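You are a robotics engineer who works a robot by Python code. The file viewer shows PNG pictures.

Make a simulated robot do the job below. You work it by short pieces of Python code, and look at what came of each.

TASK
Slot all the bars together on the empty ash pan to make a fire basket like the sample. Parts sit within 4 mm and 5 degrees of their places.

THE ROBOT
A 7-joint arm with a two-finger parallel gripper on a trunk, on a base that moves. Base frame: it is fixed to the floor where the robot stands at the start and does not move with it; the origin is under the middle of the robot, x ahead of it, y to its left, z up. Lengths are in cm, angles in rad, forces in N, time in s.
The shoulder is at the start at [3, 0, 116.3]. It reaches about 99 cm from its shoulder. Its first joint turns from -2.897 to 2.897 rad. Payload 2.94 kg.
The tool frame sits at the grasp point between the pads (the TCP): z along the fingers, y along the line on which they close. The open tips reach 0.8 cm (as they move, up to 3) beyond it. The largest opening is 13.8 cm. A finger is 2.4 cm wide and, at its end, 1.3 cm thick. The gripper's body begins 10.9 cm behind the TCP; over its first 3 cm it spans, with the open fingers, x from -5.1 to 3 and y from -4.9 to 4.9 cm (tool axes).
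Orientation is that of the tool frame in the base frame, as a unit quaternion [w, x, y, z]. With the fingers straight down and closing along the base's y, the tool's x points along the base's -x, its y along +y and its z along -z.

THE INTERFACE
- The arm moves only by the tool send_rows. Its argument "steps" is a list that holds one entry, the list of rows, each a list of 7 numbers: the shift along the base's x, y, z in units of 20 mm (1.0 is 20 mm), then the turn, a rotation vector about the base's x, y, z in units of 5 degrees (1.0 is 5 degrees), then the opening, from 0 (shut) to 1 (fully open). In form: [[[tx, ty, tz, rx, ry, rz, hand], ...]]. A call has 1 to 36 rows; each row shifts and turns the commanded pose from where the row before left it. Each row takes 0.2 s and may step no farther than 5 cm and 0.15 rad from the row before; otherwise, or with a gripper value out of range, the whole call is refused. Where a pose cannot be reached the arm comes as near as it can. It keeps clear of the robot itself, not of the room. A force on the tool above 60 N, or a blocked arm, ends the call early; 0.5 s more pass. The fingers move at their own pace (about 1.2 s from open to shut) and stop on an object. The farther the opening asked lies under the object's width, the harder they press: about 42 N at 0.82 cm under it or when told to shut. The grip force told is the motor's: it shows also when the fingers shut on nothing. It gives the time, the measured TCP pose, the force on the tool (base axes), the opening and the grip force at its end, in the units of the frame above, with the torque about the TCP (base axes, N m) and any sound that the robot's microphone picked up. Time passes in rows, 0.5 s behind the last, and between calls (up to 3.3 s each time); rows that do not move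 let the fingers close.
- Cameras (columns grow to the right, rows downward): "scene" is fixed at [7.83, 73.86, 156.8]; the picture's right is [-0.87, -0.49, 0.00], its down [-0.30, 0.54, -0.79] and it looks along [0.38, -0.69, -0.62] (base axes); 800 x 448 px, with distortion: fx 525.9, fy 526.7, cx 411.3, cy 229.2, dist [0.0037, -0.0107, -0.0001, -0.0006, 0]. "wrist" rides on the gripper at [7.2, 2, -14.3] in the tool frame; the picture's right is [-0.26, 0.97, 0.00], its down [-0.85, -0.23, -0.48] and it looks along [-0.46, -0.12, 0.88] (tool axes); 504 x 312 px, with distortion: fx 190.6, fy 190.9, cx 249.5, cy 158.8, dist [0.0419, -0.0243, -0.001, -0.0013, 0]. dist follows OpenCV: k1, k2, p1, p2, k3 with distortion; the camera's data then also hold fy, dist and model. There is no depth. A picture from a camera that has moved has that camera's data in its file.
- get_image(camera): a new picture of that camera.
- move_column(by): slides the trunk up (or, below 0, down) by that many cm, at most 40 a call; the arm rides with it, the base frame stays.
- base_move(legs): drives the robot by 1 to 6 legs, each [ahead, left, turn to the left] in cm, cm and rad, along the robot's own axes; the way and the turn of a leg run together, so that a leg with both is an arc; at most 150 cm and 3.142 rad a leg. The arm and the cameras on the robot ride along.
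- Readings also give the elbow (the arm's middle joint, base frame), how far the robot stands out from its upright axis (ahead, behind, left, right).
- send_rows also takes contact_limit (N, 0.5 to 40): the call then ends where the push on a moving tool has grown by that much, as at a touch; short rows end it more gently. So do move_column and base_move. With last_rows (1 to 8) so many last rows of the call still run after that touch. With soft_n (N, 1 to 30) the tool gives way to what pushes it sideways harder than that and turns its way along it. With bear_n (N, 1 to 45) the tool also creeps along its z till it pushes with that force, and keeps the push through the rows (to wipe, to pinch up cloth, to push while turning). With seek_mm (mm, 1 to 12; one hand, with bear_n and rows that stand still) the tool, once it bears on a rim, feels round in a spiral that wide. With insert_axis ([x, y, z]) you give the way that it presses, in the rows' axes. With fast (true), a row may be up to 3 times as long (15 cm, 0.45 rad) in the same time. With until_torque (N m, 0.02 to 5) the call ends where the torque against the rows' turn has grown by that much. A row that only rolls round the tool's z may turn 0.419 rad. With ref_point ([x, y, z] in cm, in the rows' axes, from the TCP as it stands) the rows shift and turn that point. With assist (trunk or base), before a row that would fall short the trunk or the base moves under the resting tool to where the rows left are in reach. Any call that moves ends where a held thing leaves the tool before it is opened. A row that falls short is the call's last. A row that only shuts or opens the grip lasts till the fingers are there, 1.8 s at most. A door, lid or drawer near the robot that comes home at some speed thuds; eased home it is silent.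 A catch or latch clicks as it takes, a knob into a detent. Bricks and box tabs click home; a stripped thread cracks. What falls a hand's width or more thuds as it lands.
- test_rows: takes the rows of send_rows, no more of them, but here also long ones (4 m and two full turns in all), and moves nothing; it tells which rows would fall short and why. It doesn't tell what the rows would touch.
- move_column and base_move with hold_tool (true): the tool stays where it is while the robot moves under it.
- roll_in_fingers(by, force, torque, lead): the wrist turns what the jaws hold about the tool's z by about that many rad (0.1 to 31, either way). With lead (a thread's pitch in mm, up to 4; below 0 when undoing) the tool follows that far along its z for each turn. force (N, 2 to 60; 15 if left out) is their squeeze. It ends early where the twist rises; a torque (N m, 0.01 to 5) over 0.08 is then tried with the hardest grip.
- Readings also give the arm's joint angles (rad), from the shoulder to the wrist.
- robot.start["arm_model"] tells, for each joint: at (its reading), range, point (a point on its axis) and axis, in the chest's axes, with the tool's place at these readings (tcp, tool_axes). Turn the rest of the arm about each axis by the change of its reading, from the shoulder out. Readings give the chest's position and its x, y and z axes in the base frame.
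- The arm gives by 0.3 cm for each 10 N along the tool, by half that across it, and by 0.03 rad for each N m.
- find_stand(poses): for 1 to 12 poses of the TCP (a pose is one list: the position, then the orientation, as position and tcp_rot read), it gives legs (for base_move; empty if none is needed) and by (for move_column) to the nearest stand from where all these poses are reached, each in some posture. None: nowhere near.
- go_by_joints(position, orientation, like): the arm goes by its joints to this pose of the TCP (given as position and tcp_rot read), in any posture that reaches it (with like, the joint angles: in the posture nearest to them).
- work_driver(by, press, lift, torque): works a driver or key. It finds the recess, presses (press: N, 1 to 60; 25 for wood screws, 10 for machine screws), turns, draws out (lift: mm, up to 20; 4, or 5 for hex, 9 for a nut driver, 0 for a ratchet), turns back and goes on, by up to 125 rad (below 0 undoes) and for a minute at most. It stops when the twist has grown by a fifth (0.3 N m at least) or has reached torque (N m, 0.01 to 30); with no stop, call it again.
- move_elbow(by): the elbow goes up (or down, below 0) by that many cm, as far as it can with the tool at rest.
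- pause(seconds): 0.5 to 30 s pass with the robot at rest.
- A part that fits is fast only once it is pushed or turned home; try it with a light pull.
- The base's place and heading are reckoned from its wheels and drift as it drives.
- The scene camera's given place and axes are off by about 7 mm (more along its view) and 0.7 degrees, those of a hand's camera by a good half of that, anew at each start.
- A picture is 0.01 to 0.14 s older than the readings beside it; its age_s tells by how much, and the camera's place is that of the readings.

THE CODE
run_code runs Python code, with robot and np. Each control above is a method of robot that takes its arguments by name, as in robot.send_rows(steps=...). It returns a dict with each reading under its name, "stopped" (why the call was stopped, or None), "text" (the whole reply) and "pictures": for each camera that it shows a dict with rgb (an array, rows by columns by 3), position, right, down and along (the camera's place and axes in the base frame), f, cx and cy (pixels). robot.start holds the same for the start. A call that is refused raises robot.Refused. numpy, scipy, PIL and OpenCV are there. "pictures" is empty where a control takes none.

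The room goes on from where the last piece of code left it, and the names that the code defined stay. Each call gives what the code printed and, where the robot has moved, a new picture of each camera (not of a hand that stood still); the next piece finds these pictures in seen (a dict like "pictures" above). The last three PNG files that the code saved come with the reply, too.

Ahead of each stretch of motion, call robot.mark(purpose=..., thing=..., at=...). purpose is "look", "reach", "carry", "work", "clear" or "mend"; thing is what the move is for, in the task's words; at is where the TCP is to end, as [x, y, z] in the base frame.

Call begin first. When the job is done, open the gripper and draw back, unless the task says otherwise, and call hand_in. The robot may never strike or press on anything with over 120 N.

Request:
begin()

```text
The code runs in /workdir/runs/start0.
time_s: 0.0
position: [26.3, -22.53, 109.18]
tcp_rot: [0.001, 0.0, 1.0, 0.0]
contact_force: [-0.1, 0.8, -0.8]
torque: [0.0, 0.03, 0.0]
opening: 13.8
finger_force: 0.0
joint angles: [0.503, -0.066, -0.255, 2.204, -0.019, 1.002, -0.747]
elbow: [3.32, -1.07, 152.49]
trunk travel left (down, up): [-38.3, 7.0]
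robot x, y, heading: [-0.24, -0.2, 0.001]
stands out: [31.5, 28.3, 28.3, 31.8]
chest position: [-0.03, 0.01, 116.27]
chest axes: [[1.0, 0.0, 0.0], [0.0, 1.0, 0.0], [0.0, 0.0, 1.0]]
at 0 s; pictures: scene, wrist
```

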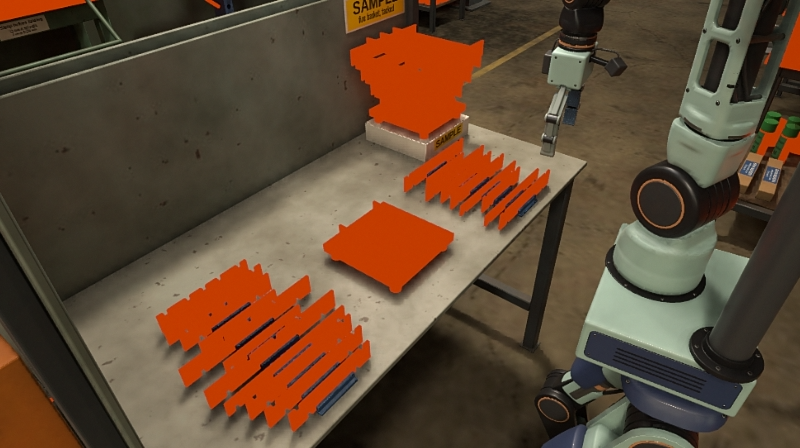

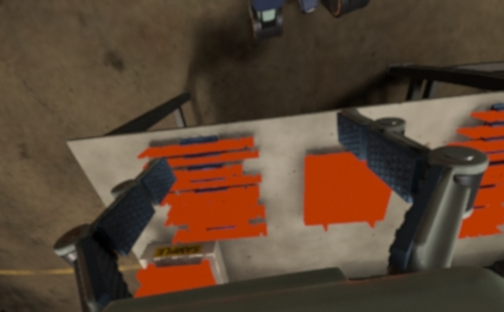

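```python
from PIL import Image
import cv2, json
print(robot.start.keys())
for k,v in robot.start.items():
    if k not in ('pictures',): print(k, v)
for c,p in robot.start['pictures'].items():
    print(c,{k:v for k,v in p.items() if k!='rgb'})
S0=robot.start['pictures']['scene']; W0=robot.start['pictures']['wrist']
def crop(p,x0,y0,x1,y1,s,name,interp=Image.LANCZOS):
    a=p['rgb'] if isinstance(p,dict) else p
    im=Image.fromarray(np.asarray(a).astype(np.uint8)).crop((x0,y0,x1,y1)).resize((int((x1-x0)*s),int((y1-y0)*s)),interp)
    im.save(name); return im
crop(S0,330,0,510,170,6,'a.png')
crop(S0,310,125,570,305,5,'b.png')
crop(S0,140,245,390,445,5,'c.png')
```

```text
dict_keys(['stopped', 'text', 'time_s', 'position', 'tcp_rot', 'contact_force', 'torque', 'opening', 'finger_force', 'joint angles', 'elbow', 'trunk travel left (down, up)', 'robot x, y, heading', 'stands out', 'chest position', 'chest axes', 'pictures', 'arm_model'])
stopped None
text time_s: 0.0
position: [26.3, -22.53, 109.18]
tcp_rot: [0.001, 0.0, 1.0, 0.0]
contact_force: [-0.1, 0.8, -0.8]
torque: [0.0, 0.03, 0.0]
opening: 13.8
finger_force: 0.0
joint angles: [0.503, -0.066, -0.255, 2.204, -0.019, 1.002, -0.747]
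elbow: [3.32, -1.07, 152.49]
trunk travel left (down, up): [-38.3, 7.0]
robot x, y, heading: [-0.24, -0.2, 0.001]
stands out: [31.5, 28.3, 28.3, 31.8]
chest position: [-0.03, 0.01, 116.27]
chest axes: [[1.0, 0.0, 0.0], [0.0, 1.0, 0.0], [0.0, 0.0, 1.0]]
time_s 0.0
position [26.3, -22.53, 109.18]
tcp_rot [0.001, 0.0, 1.0, 0.0]
contact_force [-0.1, 0.8, -0.8]
torque [0.0, 0.03, 0.0]
opening 13.8
finger_force 0.0
joint angles [0.503, -0.066, -0.255, 2.204, -0.019, 1.002, -0.747]
elbow [3.32, -1.07, 152.49]
trunk travel left (down, up) [-38.3, 7.0]
robot x, y, heading [-0.24, -0.2, 0.001]
stands out [31.5, 28.3, 28.3, 31.8]
chest position [-0.03, 0.01, 116.27]
chest axes [[1.0, 0.0, 0.0], [0.0, 1.0, 0.0], [0.0, 0.0, 1.0]]
arm_model {'at': [0.50248, -0.0665, -0.25552, 2.20365, -0.02007, 1.00217, -0.74665], 'range': [[-2.86234, 2.86234], [-1.46608, 2.05949], [-2.56563, 2.56563], [0.03491, 2.56563], [-2.86234, 2.86234], [-2.00713, 2.00713], [-3.00197, 3.00197]], 'point': [[3.0, 0.0, -14.0], [3.0, 0.0, 0.0], [2.37, 0.34, 10.78], [3.38, -1.2, 36.14], [11.61, -8.91, 32.99], [26.33, -22.53, 20.18], [26.33, -22.53, 13.18]], 'axis': [[0.0, 0.0, -1.0], [0.4816, 0.8764, 0.0], [-0.0582, 0.032, 0.9978], [0.687, 0.7265, 0.0168], [0.6185, -0.5724, -0.5384], [0.6792, 0.734, -0.0001], [0.0, -0.0001, -1.0]], 'slides': [False, False, False, False, False, False, False], 'tcp': [26.33, -22.54, -7.02], 'tool_axes': [[-1.0, 0.0001, 0.0], [0.0001, 1.0, -0.0001], [0.0, -0.0001, -1.0]]}
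scene {'position': array([  7.83,  73.86, 156.8 ]), 'right': array([-0.8744, -0.4851,  0.    ]), 'down': array([-0.299 ,  0.539 , -0.7875]), 'along': array([ 0.382 , -0.6886, -0.6164]), 'f': 525.9, 'cx': 411.3, 'cy': 229.2, 'fy': 526.7, 'dist': array([ 0.0037, -0.0107, -0.0001, -0.0006,  0.    ]), 'model': 'radial', 'age_s': 0.032}
wrist {'position': array([ 18.99, -20.56, 123.51]), 'right': array([ 0.2629,  0.9649, -0.    ]), 'down': array([ 0.8486, -0.2311,  0.4758]), 'along': array([ 0.4591, -0.1251, -0.8795]), 'f': 190.6, 'cx': 249.5, 'cy': 158.8, 'fy': 190.9, 'dist': array([ 0.0419, -0.0243, -0.001 , -0.0013,  0.    ]), 'model': 'radial', 'age_s': 0.038}
at 0 s; pictures: a.png, b.png, c.png
```

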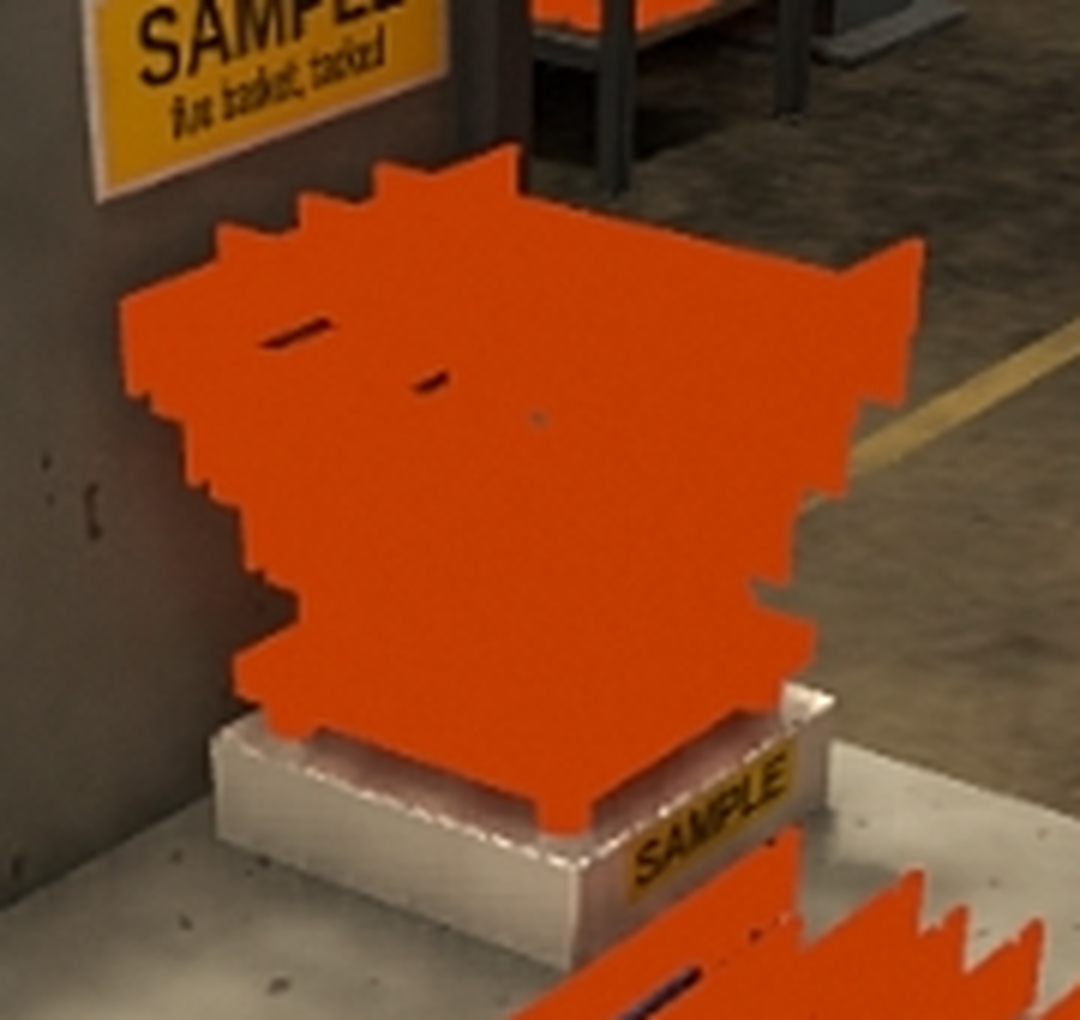

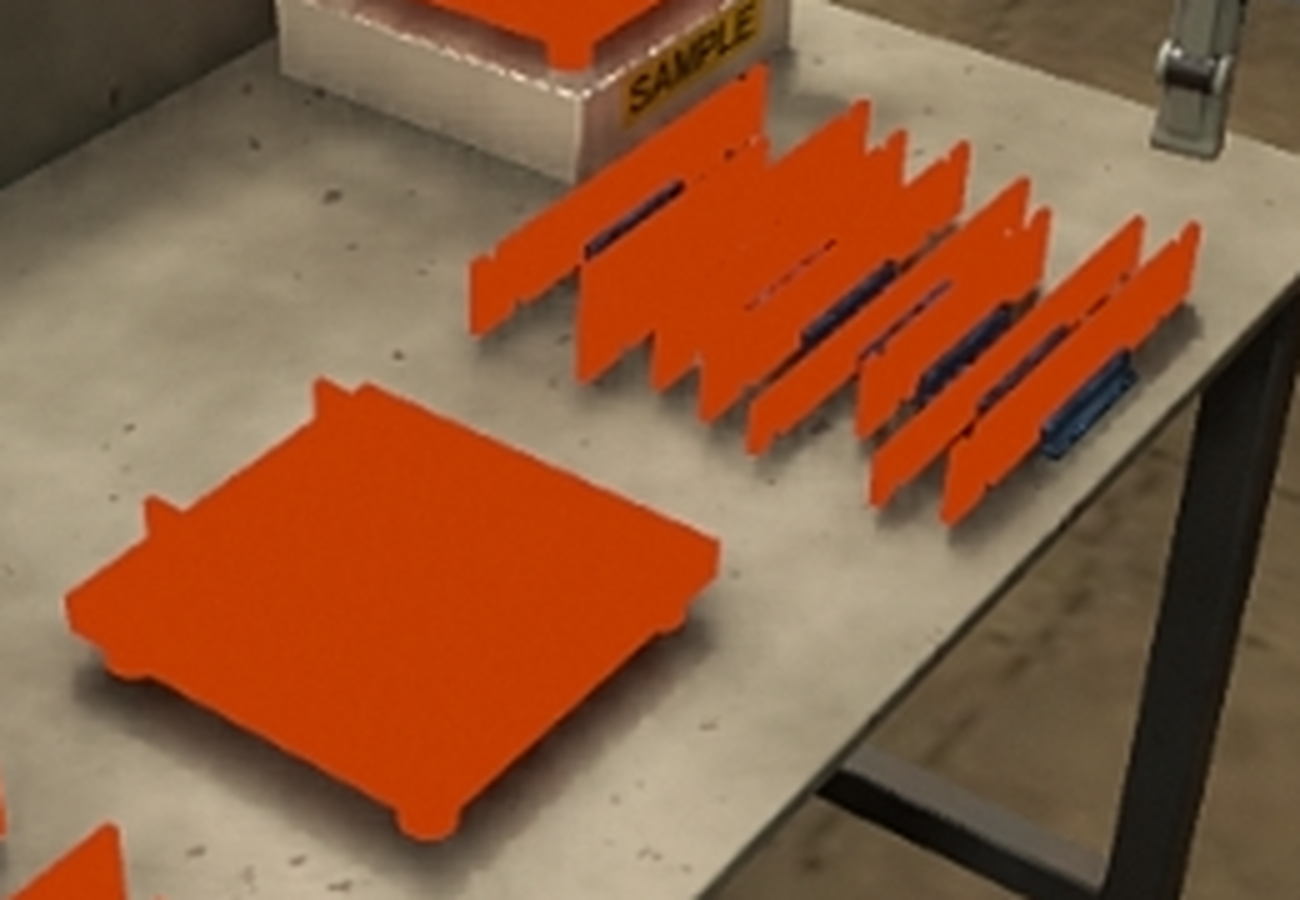

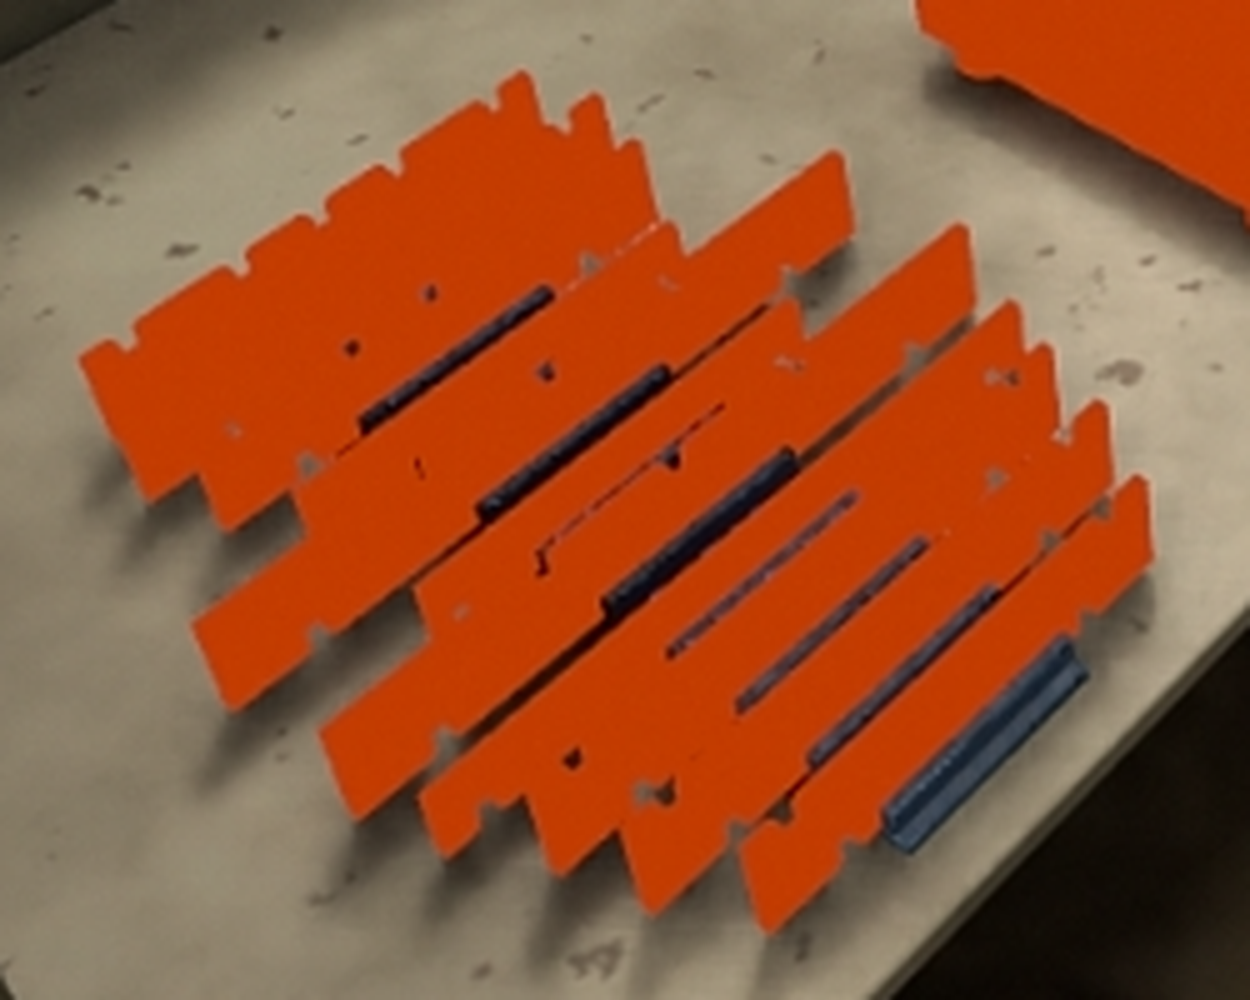

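```python
ims=[robot.get_image(camera='scene') for i in range(4)]
print(ims[0].keys())
A=[i['pictures']['scene']['rgb'].astype(float) for i in ims]
print([np.abs(a-A[0]).mean() for a in A], np.abs(S0['rgb']-A[0]).mean())
print(S0['rgb'][60:66,400:406])
print(S0['rgb'][240:244,380:384])
print(ims[0]['text'])
```

```text
dict_keys(['stopped', 'text', 'taken', 'pictures'])
[np.float64(0.0), np.float64(0.8100837053571428), np.float64(0.8080608258928571), np.float64(0.8094949776785715)] 0.8091443452380952
[[[195  60   1]
  [194  59   0]
  [194  61   4]
  [192  61   4]
  [192  61   4]
  [193  60   2]]

 [[193  62   4]
  [193  65  10]
  [188  66  15]
  [185  66  16]
  [176  54   2]
  [192  62   7]]

 [[187  67  16]
  [182  72  26]
  [154  54  13]
  [110  12   0]
  [138  29   0]
  [190  65  13]]

 [[148  48   8]
  [111  24   0]
  [ 88   7   0]
  [ 92   5   0]
  [134  30   0]
  [188  65  13]]

 [[ 99  10   0]
  [ 91  11   0]
  [104  20   0]
  [147  50  11]
  [170  57   9]
  [190  63   8]]

 [[140  40   0]
  [143  45   4]
  [165  60  15]
  [184  68  18]
  [189  63   8]
  [193  61   3]]]
[[[195  59   1]
  [194  58   0]
  [194  59   0]
  [195  59   1]]

 [[195  59   1]
  [195  58   1]
  [194  58   0]
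  [194  58   0]]

 [[195  59   0]
  [195  60   1]
  [195  59   0]
  [195  59   0]]

 [[195  60   0]
  [194  59   0]
  [196  60   0]
  [195  59   0]]]
taken
at 0 s; pictures: none, as the robot has not moved
```

```python
def avg(cam,n=12):
    ps=[robot.get_image(camera=cam)['pictures'][cam] for i in range(n)]
    p=dict(ps[0]); p['rgb']=np.mean([q['rgb'].astype(float) for q in ps],0); return p
SA=avg('scene',30); WA=avg('wrist',20)
a=SA['rgb']
st=np.stack([(a[...,0]-194)*25+128,(a[...,1]-59)*25+128,a[...,2]*25],-1).clip(0,255)
crop(st,140,0,570,445,3,'a.png')
crop(WA,0,0,504,312,3,'b.png')
a=WA['rgb']; print(a[190,345])
m=a[190,345]
st=np.stack([(a[...,0]-m[0])*15+128,(a[...,1]-m[1])*15+128,(a[...,2]-m[2])*15+128],-1).clip(0,255)
crop(st,0,0,504,312,3,'c.png')
```

```text
[174.6  52.7   0.2]
at 0 s; pictures: a.png, b.png, c.png
```

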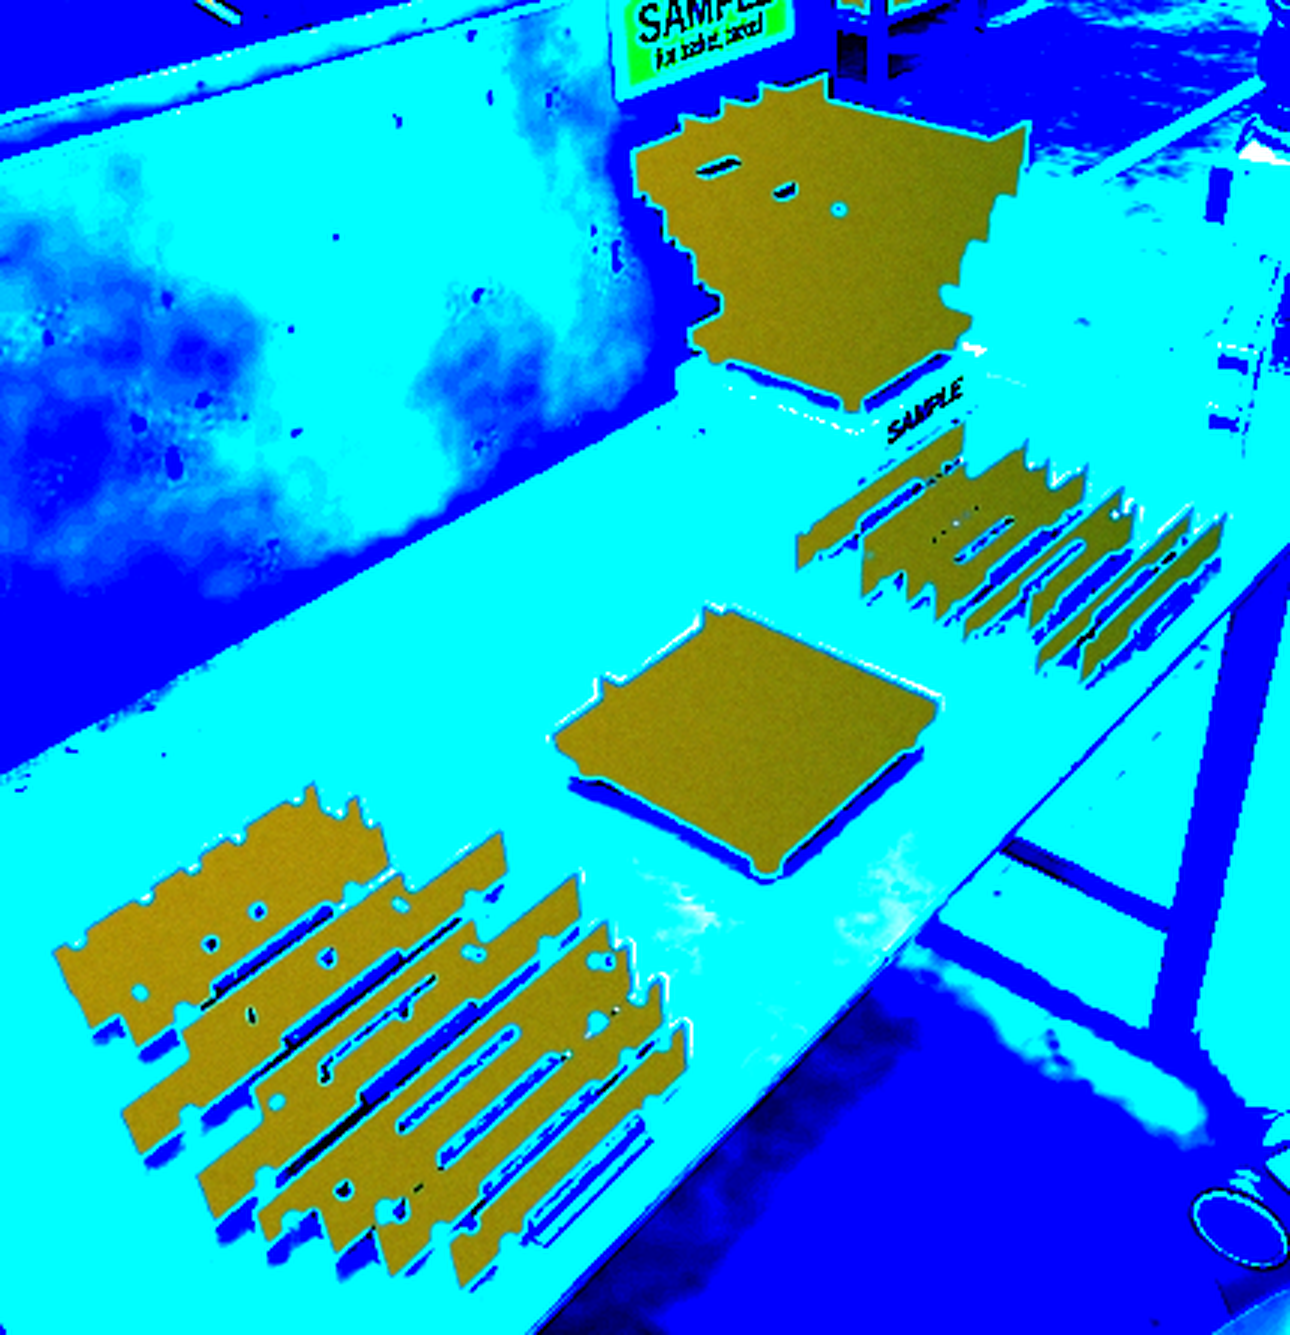

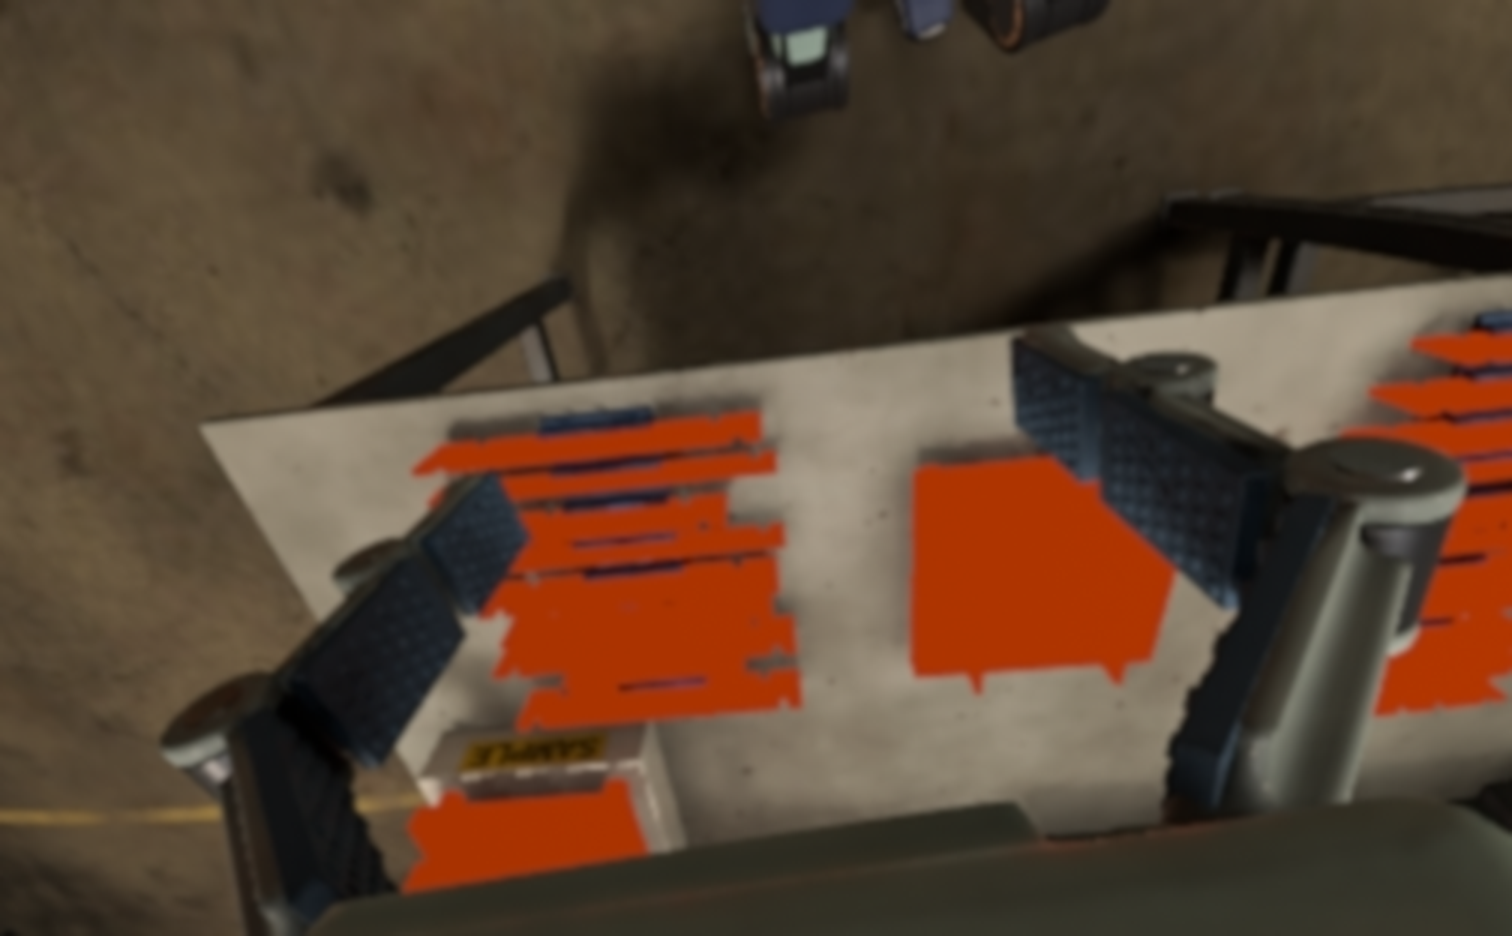

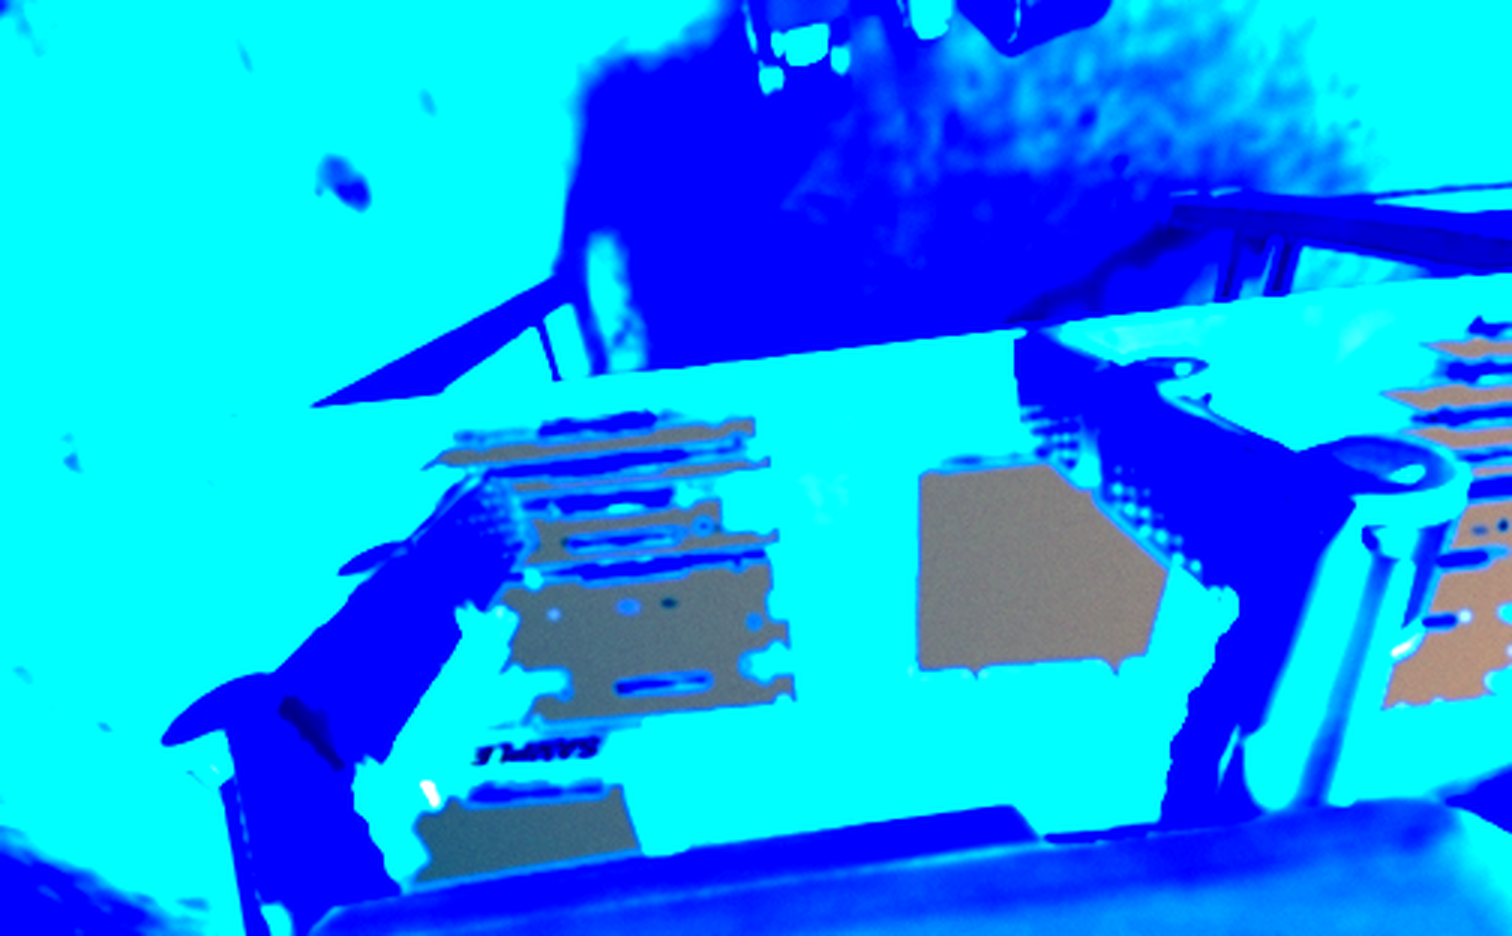

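```python
from scipy.spatial.transform import Rotation as Rot
from scipy.optimize import least_squares
def KD(p):
    return np.array([[p['f'],0,p['cx']],[0,p['fy'],p['cy']],[0,0,1.]]), np.array(p['dist'],float)
def Rc(p): return np.array([p['right'],p['down'],p['along']],float)
def proj(p,P):
    P=np.atleast_2d(np.asarray(P,float)); q=(P-p['position'])@Rc(p).T
    x=q[:,0]/q[:,2]; y=q[:,1]/q[:,2]; r2=x*x+y*y; k1,k2,p1,p2,k3=p['dist']
    r2c=np.minimum(r2,3.0)
    rad=1+k1*r2c+k2*r2c*r2c
    xd=x*rad+2*p1*x*y+p2*(r2+2*x*x); yd=y*rad+p1*(r2+2*y*y)+2*p2*x*y
    return np.stack([p['f']*xd+p['cx'],p['fy']*yd+p['cy']],1)
def ray(p,uv):
    K,D=KD(p); uv=np.atleast_2d(np.asarray(uv,float))
    n=cv2.undistortPointsIter(uv.reshape(-1,1,2),K,D,None,None,(cv2.TERM_CRITERIA_COUNT|cv2.TERM_CRITERIA_EPS,50,1e-9)).reshape(-1,2)
    d=np.c_[n,np.ones(len(n))]@Rc(p); return d/np.linalg.norm(d,axis=1,keepdims=True)
def onplane(p,uv,val,ax=2):
    d=ray(p,uv); t=(val-p['position'][ax])/d[:,ax]; return p['position']+d*t[:,None]
def tri(obs):
    A=np.zeros((3,3)); b=np.zeros(3)
    for p,uv in obs:
        d=ray(p,uv)[0]; M=np.eye(3)-np.outer(d,d); A+=M; b+=M@p['position']
    X=np.linalg.solve(A,b)
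    return X.round(2),[ (proj(p,X)[0]-uv).round(1) for p,uv in obs]
np.set_printoptions(suppress=True,linewidth=160,precision=3)
print('corner',tri([(SA,(586,161.5)),(WA,(66.5,141.5))]))
def sb(x,y): return (310+x/5-.5,125+y/5-.5)
def sc(x,y): return (140+x/5-.5,245+y/5-.5)
def wb(x,y): return (x/3-.5,y/3-.5)
print('pan spike R',tri([(SA,sb(318,376)),(WA,wb(978,697))]))
print('pan spike L',tri([(SA,sb(146,494)),(WA,wb(1121,688))]))
print('pan far right',tri([(SA,sb(366,382)),(WA,wb(913,677))]))
print('pan far left',tri([(SA,sb(64,597)),(WA,wb(1152,660))]))
print('pan near right',tri([(SA,sb(720,541)),(WA,wb(913,472))]))
print('bar far top left',tri([(SA,sb(470,262)),(WA,wb(802,708))]))
print('bar far top right',tri([(SA,sb(768,60)),(WA,wb(515,730))]))
print('bar near top right',tri([(SA,sb(1200,220)),(WA,wb(411,472))]))
print('bar near bot left',tri([(SA,sb(945,528)),(WA,wb(760,410))]))
```

```text
corner (array([ 27.73, -75.72,  73.07]), [array([4.1, 0.7]), array([3.5, 3.6])])
pan spike R (array([ 65.79, -11.45,  85.88]), [array([-1., -2.]), array([-0.2, -2.1])])
pan spike L (array([67.04,  0.74, 86.53]), [array([-1.2, -2.1]), array([-0.4, -2.1])])
pan far right (array([ 66.32, -16.53,  82.08]), [array([-0.8, -1.4]), array([-0.1, -1.4])])
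pan far left (array([68.44,  5.36, 83.25]), [array([-0.9, -1.6]), array([-0.3, -1.5])])
pan near right (array([ 44.63, -13.35,  81.57]), [array([2. , 1.9]), array([0.5, 2.5])])
bar far top left (array([ 66.99, -28.09,  82.61]), [array([-0.8, -1.8]), array([ 0. , -1.8])])
bar far top right (array([ 63.81, -59.02,  80.98]), [array([-0.7, -1.8]), array([ 0.5, -2. ])])
bar near top right (array([ 34.51, -54.89,  79.53]), [array([2.2, 1.3]), array([1. , 2.6])])
bar near bot left (array([ 37.55, -24.56,  77.42]), [array([2.1, 1.5]), array([0.6, 2.4])])
at 0 s; pictures: none, as the robot has not moved
```

```python
import time, os
print(os.cpu_count())
crop(SA,150,250,290,370,10,'a.png',Image.BICUBIC)
crop(SA,195,280,380,440,8,'b.png',Image.BICUBIC)
crop(SA,395,130,560,240,9,'c.png',Image.BICUBIC)
try:
    import numba; print('numba')
except Exception as e: print(e)
try:
    import matplotlib; print('mpl')
except Exception as e: print(e)
```

```text
2
No module named 'numba'
No module named 'matplotlib'
at 0 s; pictures: a.png, b.png, c.png
```

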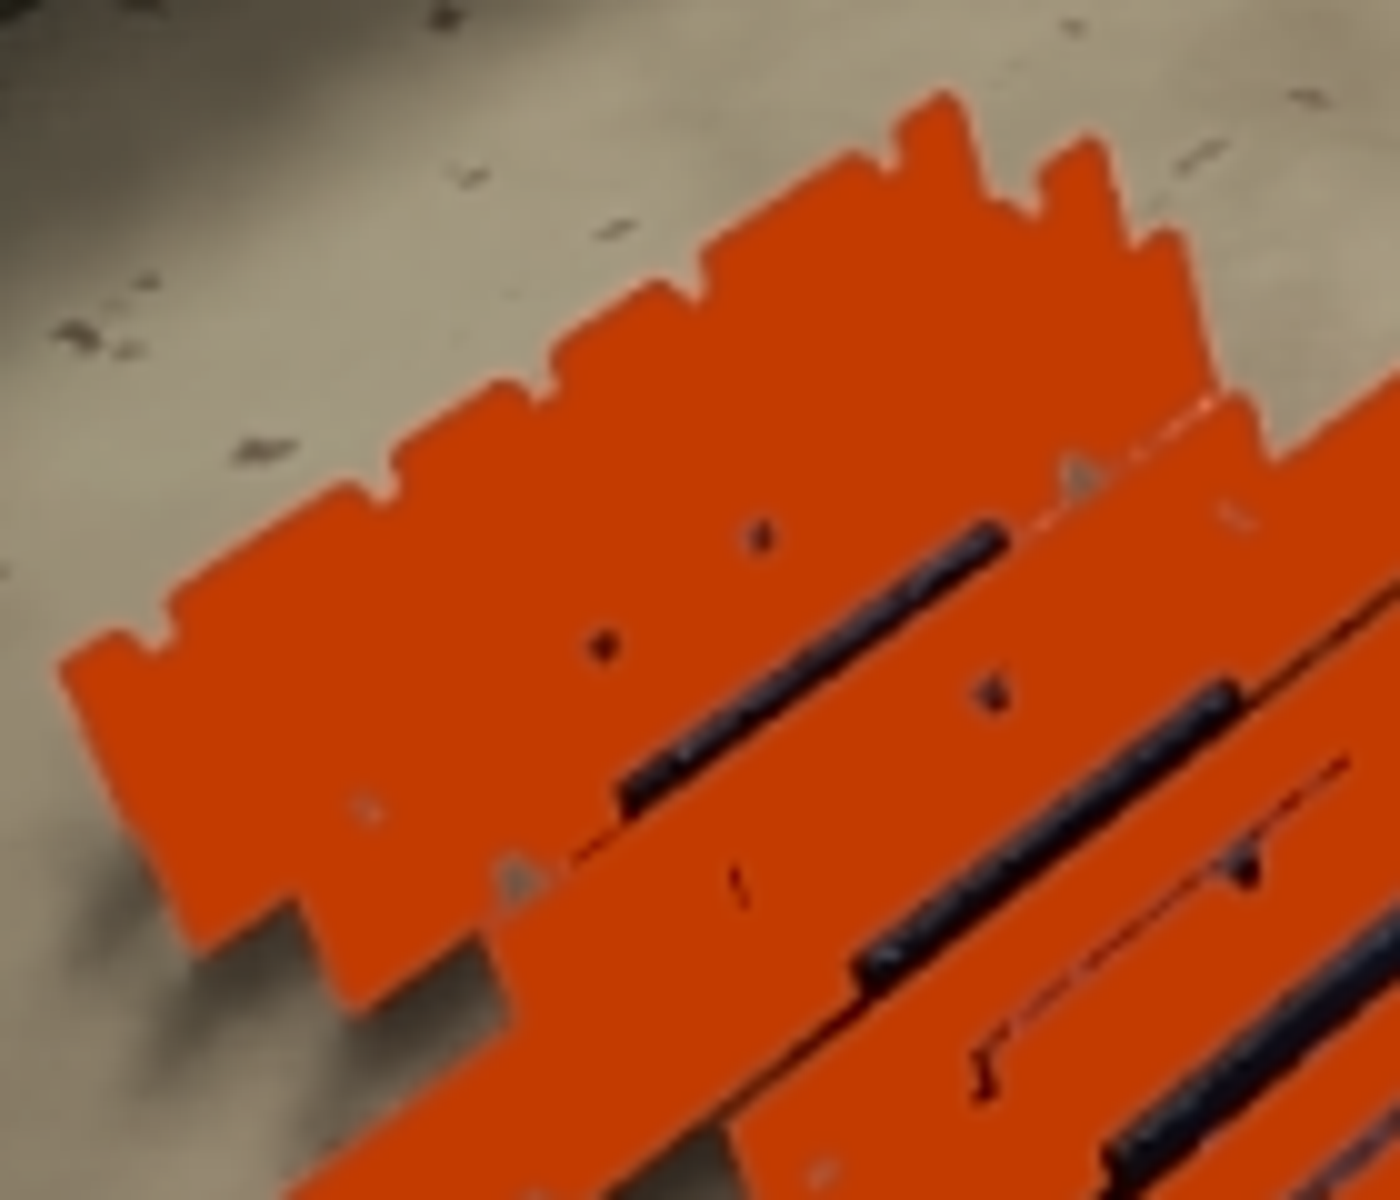

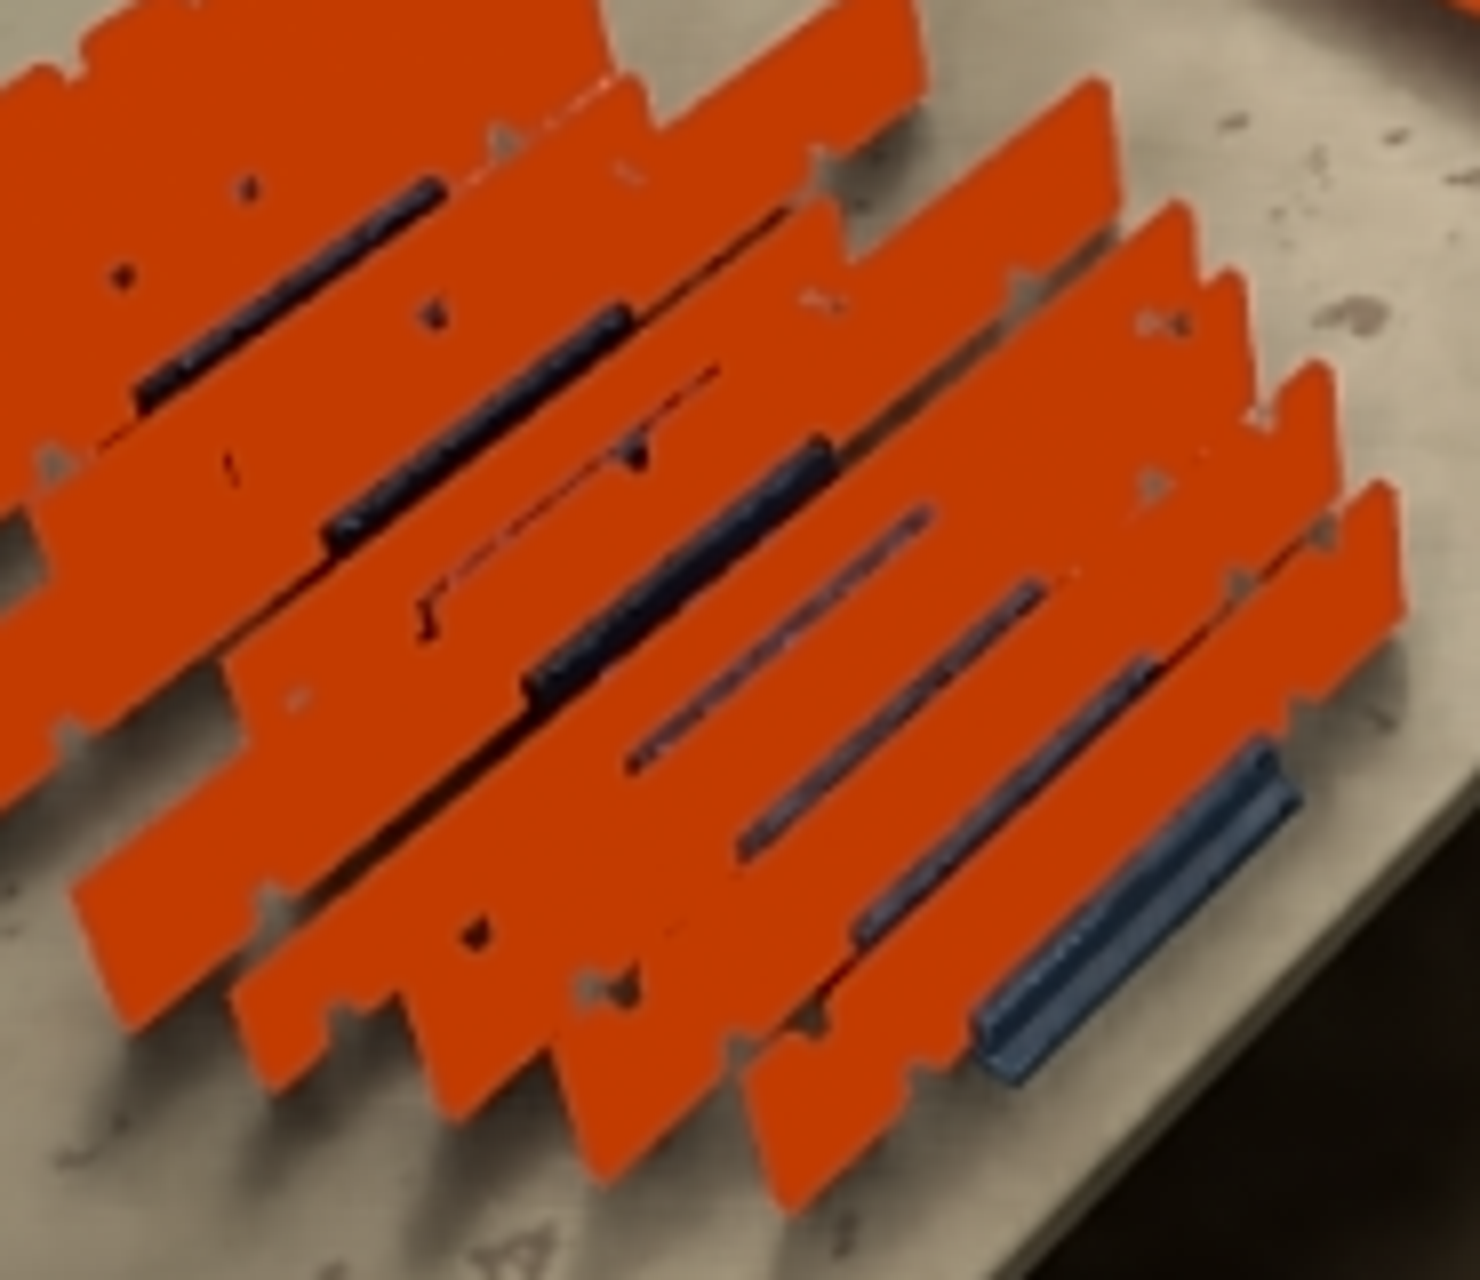

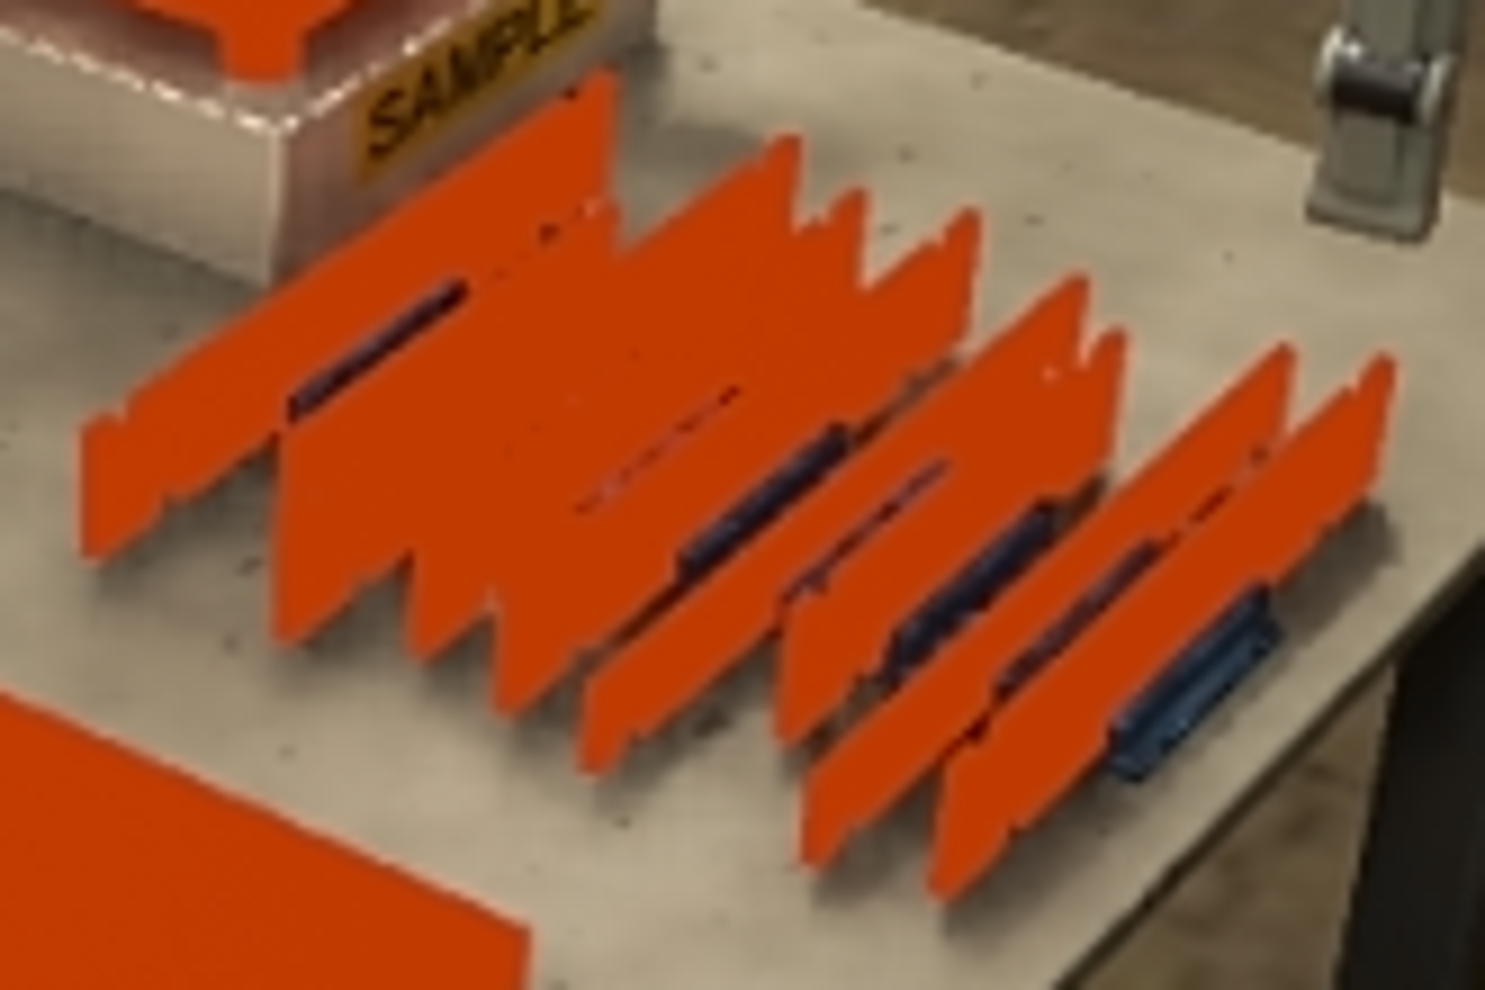

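```python
def sa(x,y): return (330+x/6-.5,y/6-.5)
for zt in (75,77):
  print('zt',zt)
  for n,uv in dict(corner=(586,161.5),edge1=(450,305),edge2=(320,443),blockFL=sa(575,965),blockBL=sa(217,838),blockFR=sa(828,808),wall1=(62,300),wall2=(360,135),rackRn1=(395+1135/9,130+785/9),rackRn2=(395+1283/9,130+637/9),rackLn1=(195+1015/8,280+1088/8),rackLn2=(195+1305/8,280+800/8),foot=sb(428,840)).items():
    print(n,onplane(SA,uv,zt).round(1))
for n,uv in dict(blockFLtop=sa(578,862),topFR=sa(923,238),foot=sa(565,835)).items():
    for x in (64,67,70): print(n,onplane(SA,uv,x,0).round(1))
```

```text
zt 75
corner [[ 28.5 -72.1  75. ]]
edge1 [[38.6  1.4 75. ]]
edge2 [[43.9 40.1 75. ]]
blockFL [[ 71.2 -49.1  75. ]]
blockBL [[ 94.2 -51.5  75. ]]
blockFR [[ 66.9 -70.6  75. ]]
wall1 [[112.3  40.5  75. ]]
wall2 [[ 97.4 -53.   75. ]]
rackRn1 [[ 36.  -35.8  75. ]]
rackRn2 [[ 34.6 -45.   75. ]]
rackLn1 [[46.6 35.9 75. ]]
rackLn2 [[45.2 26.7 75. ]]
foot [[50.7  3.8 75. ]]
zt 77
corner [[ 27.9 -68.5  77. ]]
edge1 [[37.9  3.1 77. ]]
edge2 [[43. 41. 77.]]
blockFL [[ 69.6 -46.1  77. ]]
blockBL [[ 92.1 -48.5  77. ]]
blockFR [[ 65.4 -67.1  77. ]]
wall1 [[109.7  41.4  77. ]]
wall2 [[ 95.2 -49.9  77. ]]
rackRn1 [[ 35.3 -33.1  77. ]]
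rackRn2 [[ 34.  -42.1  77. ]]
rackLn1 [[45.7 36.9 77. ]]
rackLn2 [[44.3 27.9 77. ]]
foot [[49.7  5.5 77. ]]
blockFLtop [[ 64.  -35.3  89.4]]
blockFLtop [[ 67.  -41.1  85.8]]
blockFLtop [[ 70.  -46.9  82.2]]
topFR [[ 64.  -70.3 106.4]]
topFR [[ 67.  -78.  103.7]]
topFR [[ 70.  -85.7 101. ]]
foot [[ 64.  -34.   91.3]]
foot [[ 67.  -39.8  87.8]]
foot [[ 70.  -45.5  84.4]]
at 0 s; pictures: none, as the robot has not moved
```

```python
for n,uv in dict(Lfar1=(155.4,316),Lfar2=(244.5,258.4),Lnear1=(195+742/8,280+1070/8),Lnear2=(195+1390/8,280+480/8),Rfar1=(395+80/9,130+425/9),Rfar2=(395+615/9,130+65/9),Rnear1=(395+945/9,130+770/9),Rnear2=(395+1395/9,130+352/9)).items():
    print(n,onplane(SA,uv,81).round(1))
im=crop(SA,440,140,800,448,4,'a.png')
R0=np.array([[-1,0,0],[0,1,0],[0,0,-1.]])
def Rz(d): return Rot.from_euler('z',d,degrees=True).as_matrix()
def Ry(d): return Rot.from_euler('y',d,degrees=True).as_matrix()
def Rx(d): return Rot.from_euler('x',d,degrees=True).as_matrix()
def quat(R): q=Rot.from_matrix(R).as_quat(); return [q[3],q[0],q[1],q[2]]
def q2R(q): return Rot.from_quat([q[1],q[2],q[3],q[0]]).as_matrix()
for psi in (82,-98):
  poses=[[79,27,80]+quat(Rz(psi)@R0),[79,27,90]+quat(Rz(psi)@R0),[67,-44,80]+quat(Rz(psi)@R0),[37,-40,80]+quat(Rz(psi)@R0),[45,-5,110]+quat(Rz(psi)@R0),[72,-9,110]+quat(Rz(psi)@R0)]
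  print(robot.find_stand(poses=poses)['text'])
```

```text
Lfar1 [[84.8 36.9 81. ]]
Lfar2 [[81.6 15.9 81. ]]
Lnear1 [[48.8 41.1 81. ]]
Lnear2 [[45.6 21.9 81. ]]
Rfar1 [[ 67.5 -29.6  81. ]]
Rfar2 [[ 62.9 -57.6  81. ]]
Rnear1 [[ 38.6 -25.9  81. ]]
Rnear2 [[ 34.5 -52.5  81. ]]
legs: [[22.5, 7.5, 0.0]]
by: 0.0
legs: [[22.5, 7.5, 0.0]]
by: 0.0
at 0 s; pictures: scene, wrist, a.png
```

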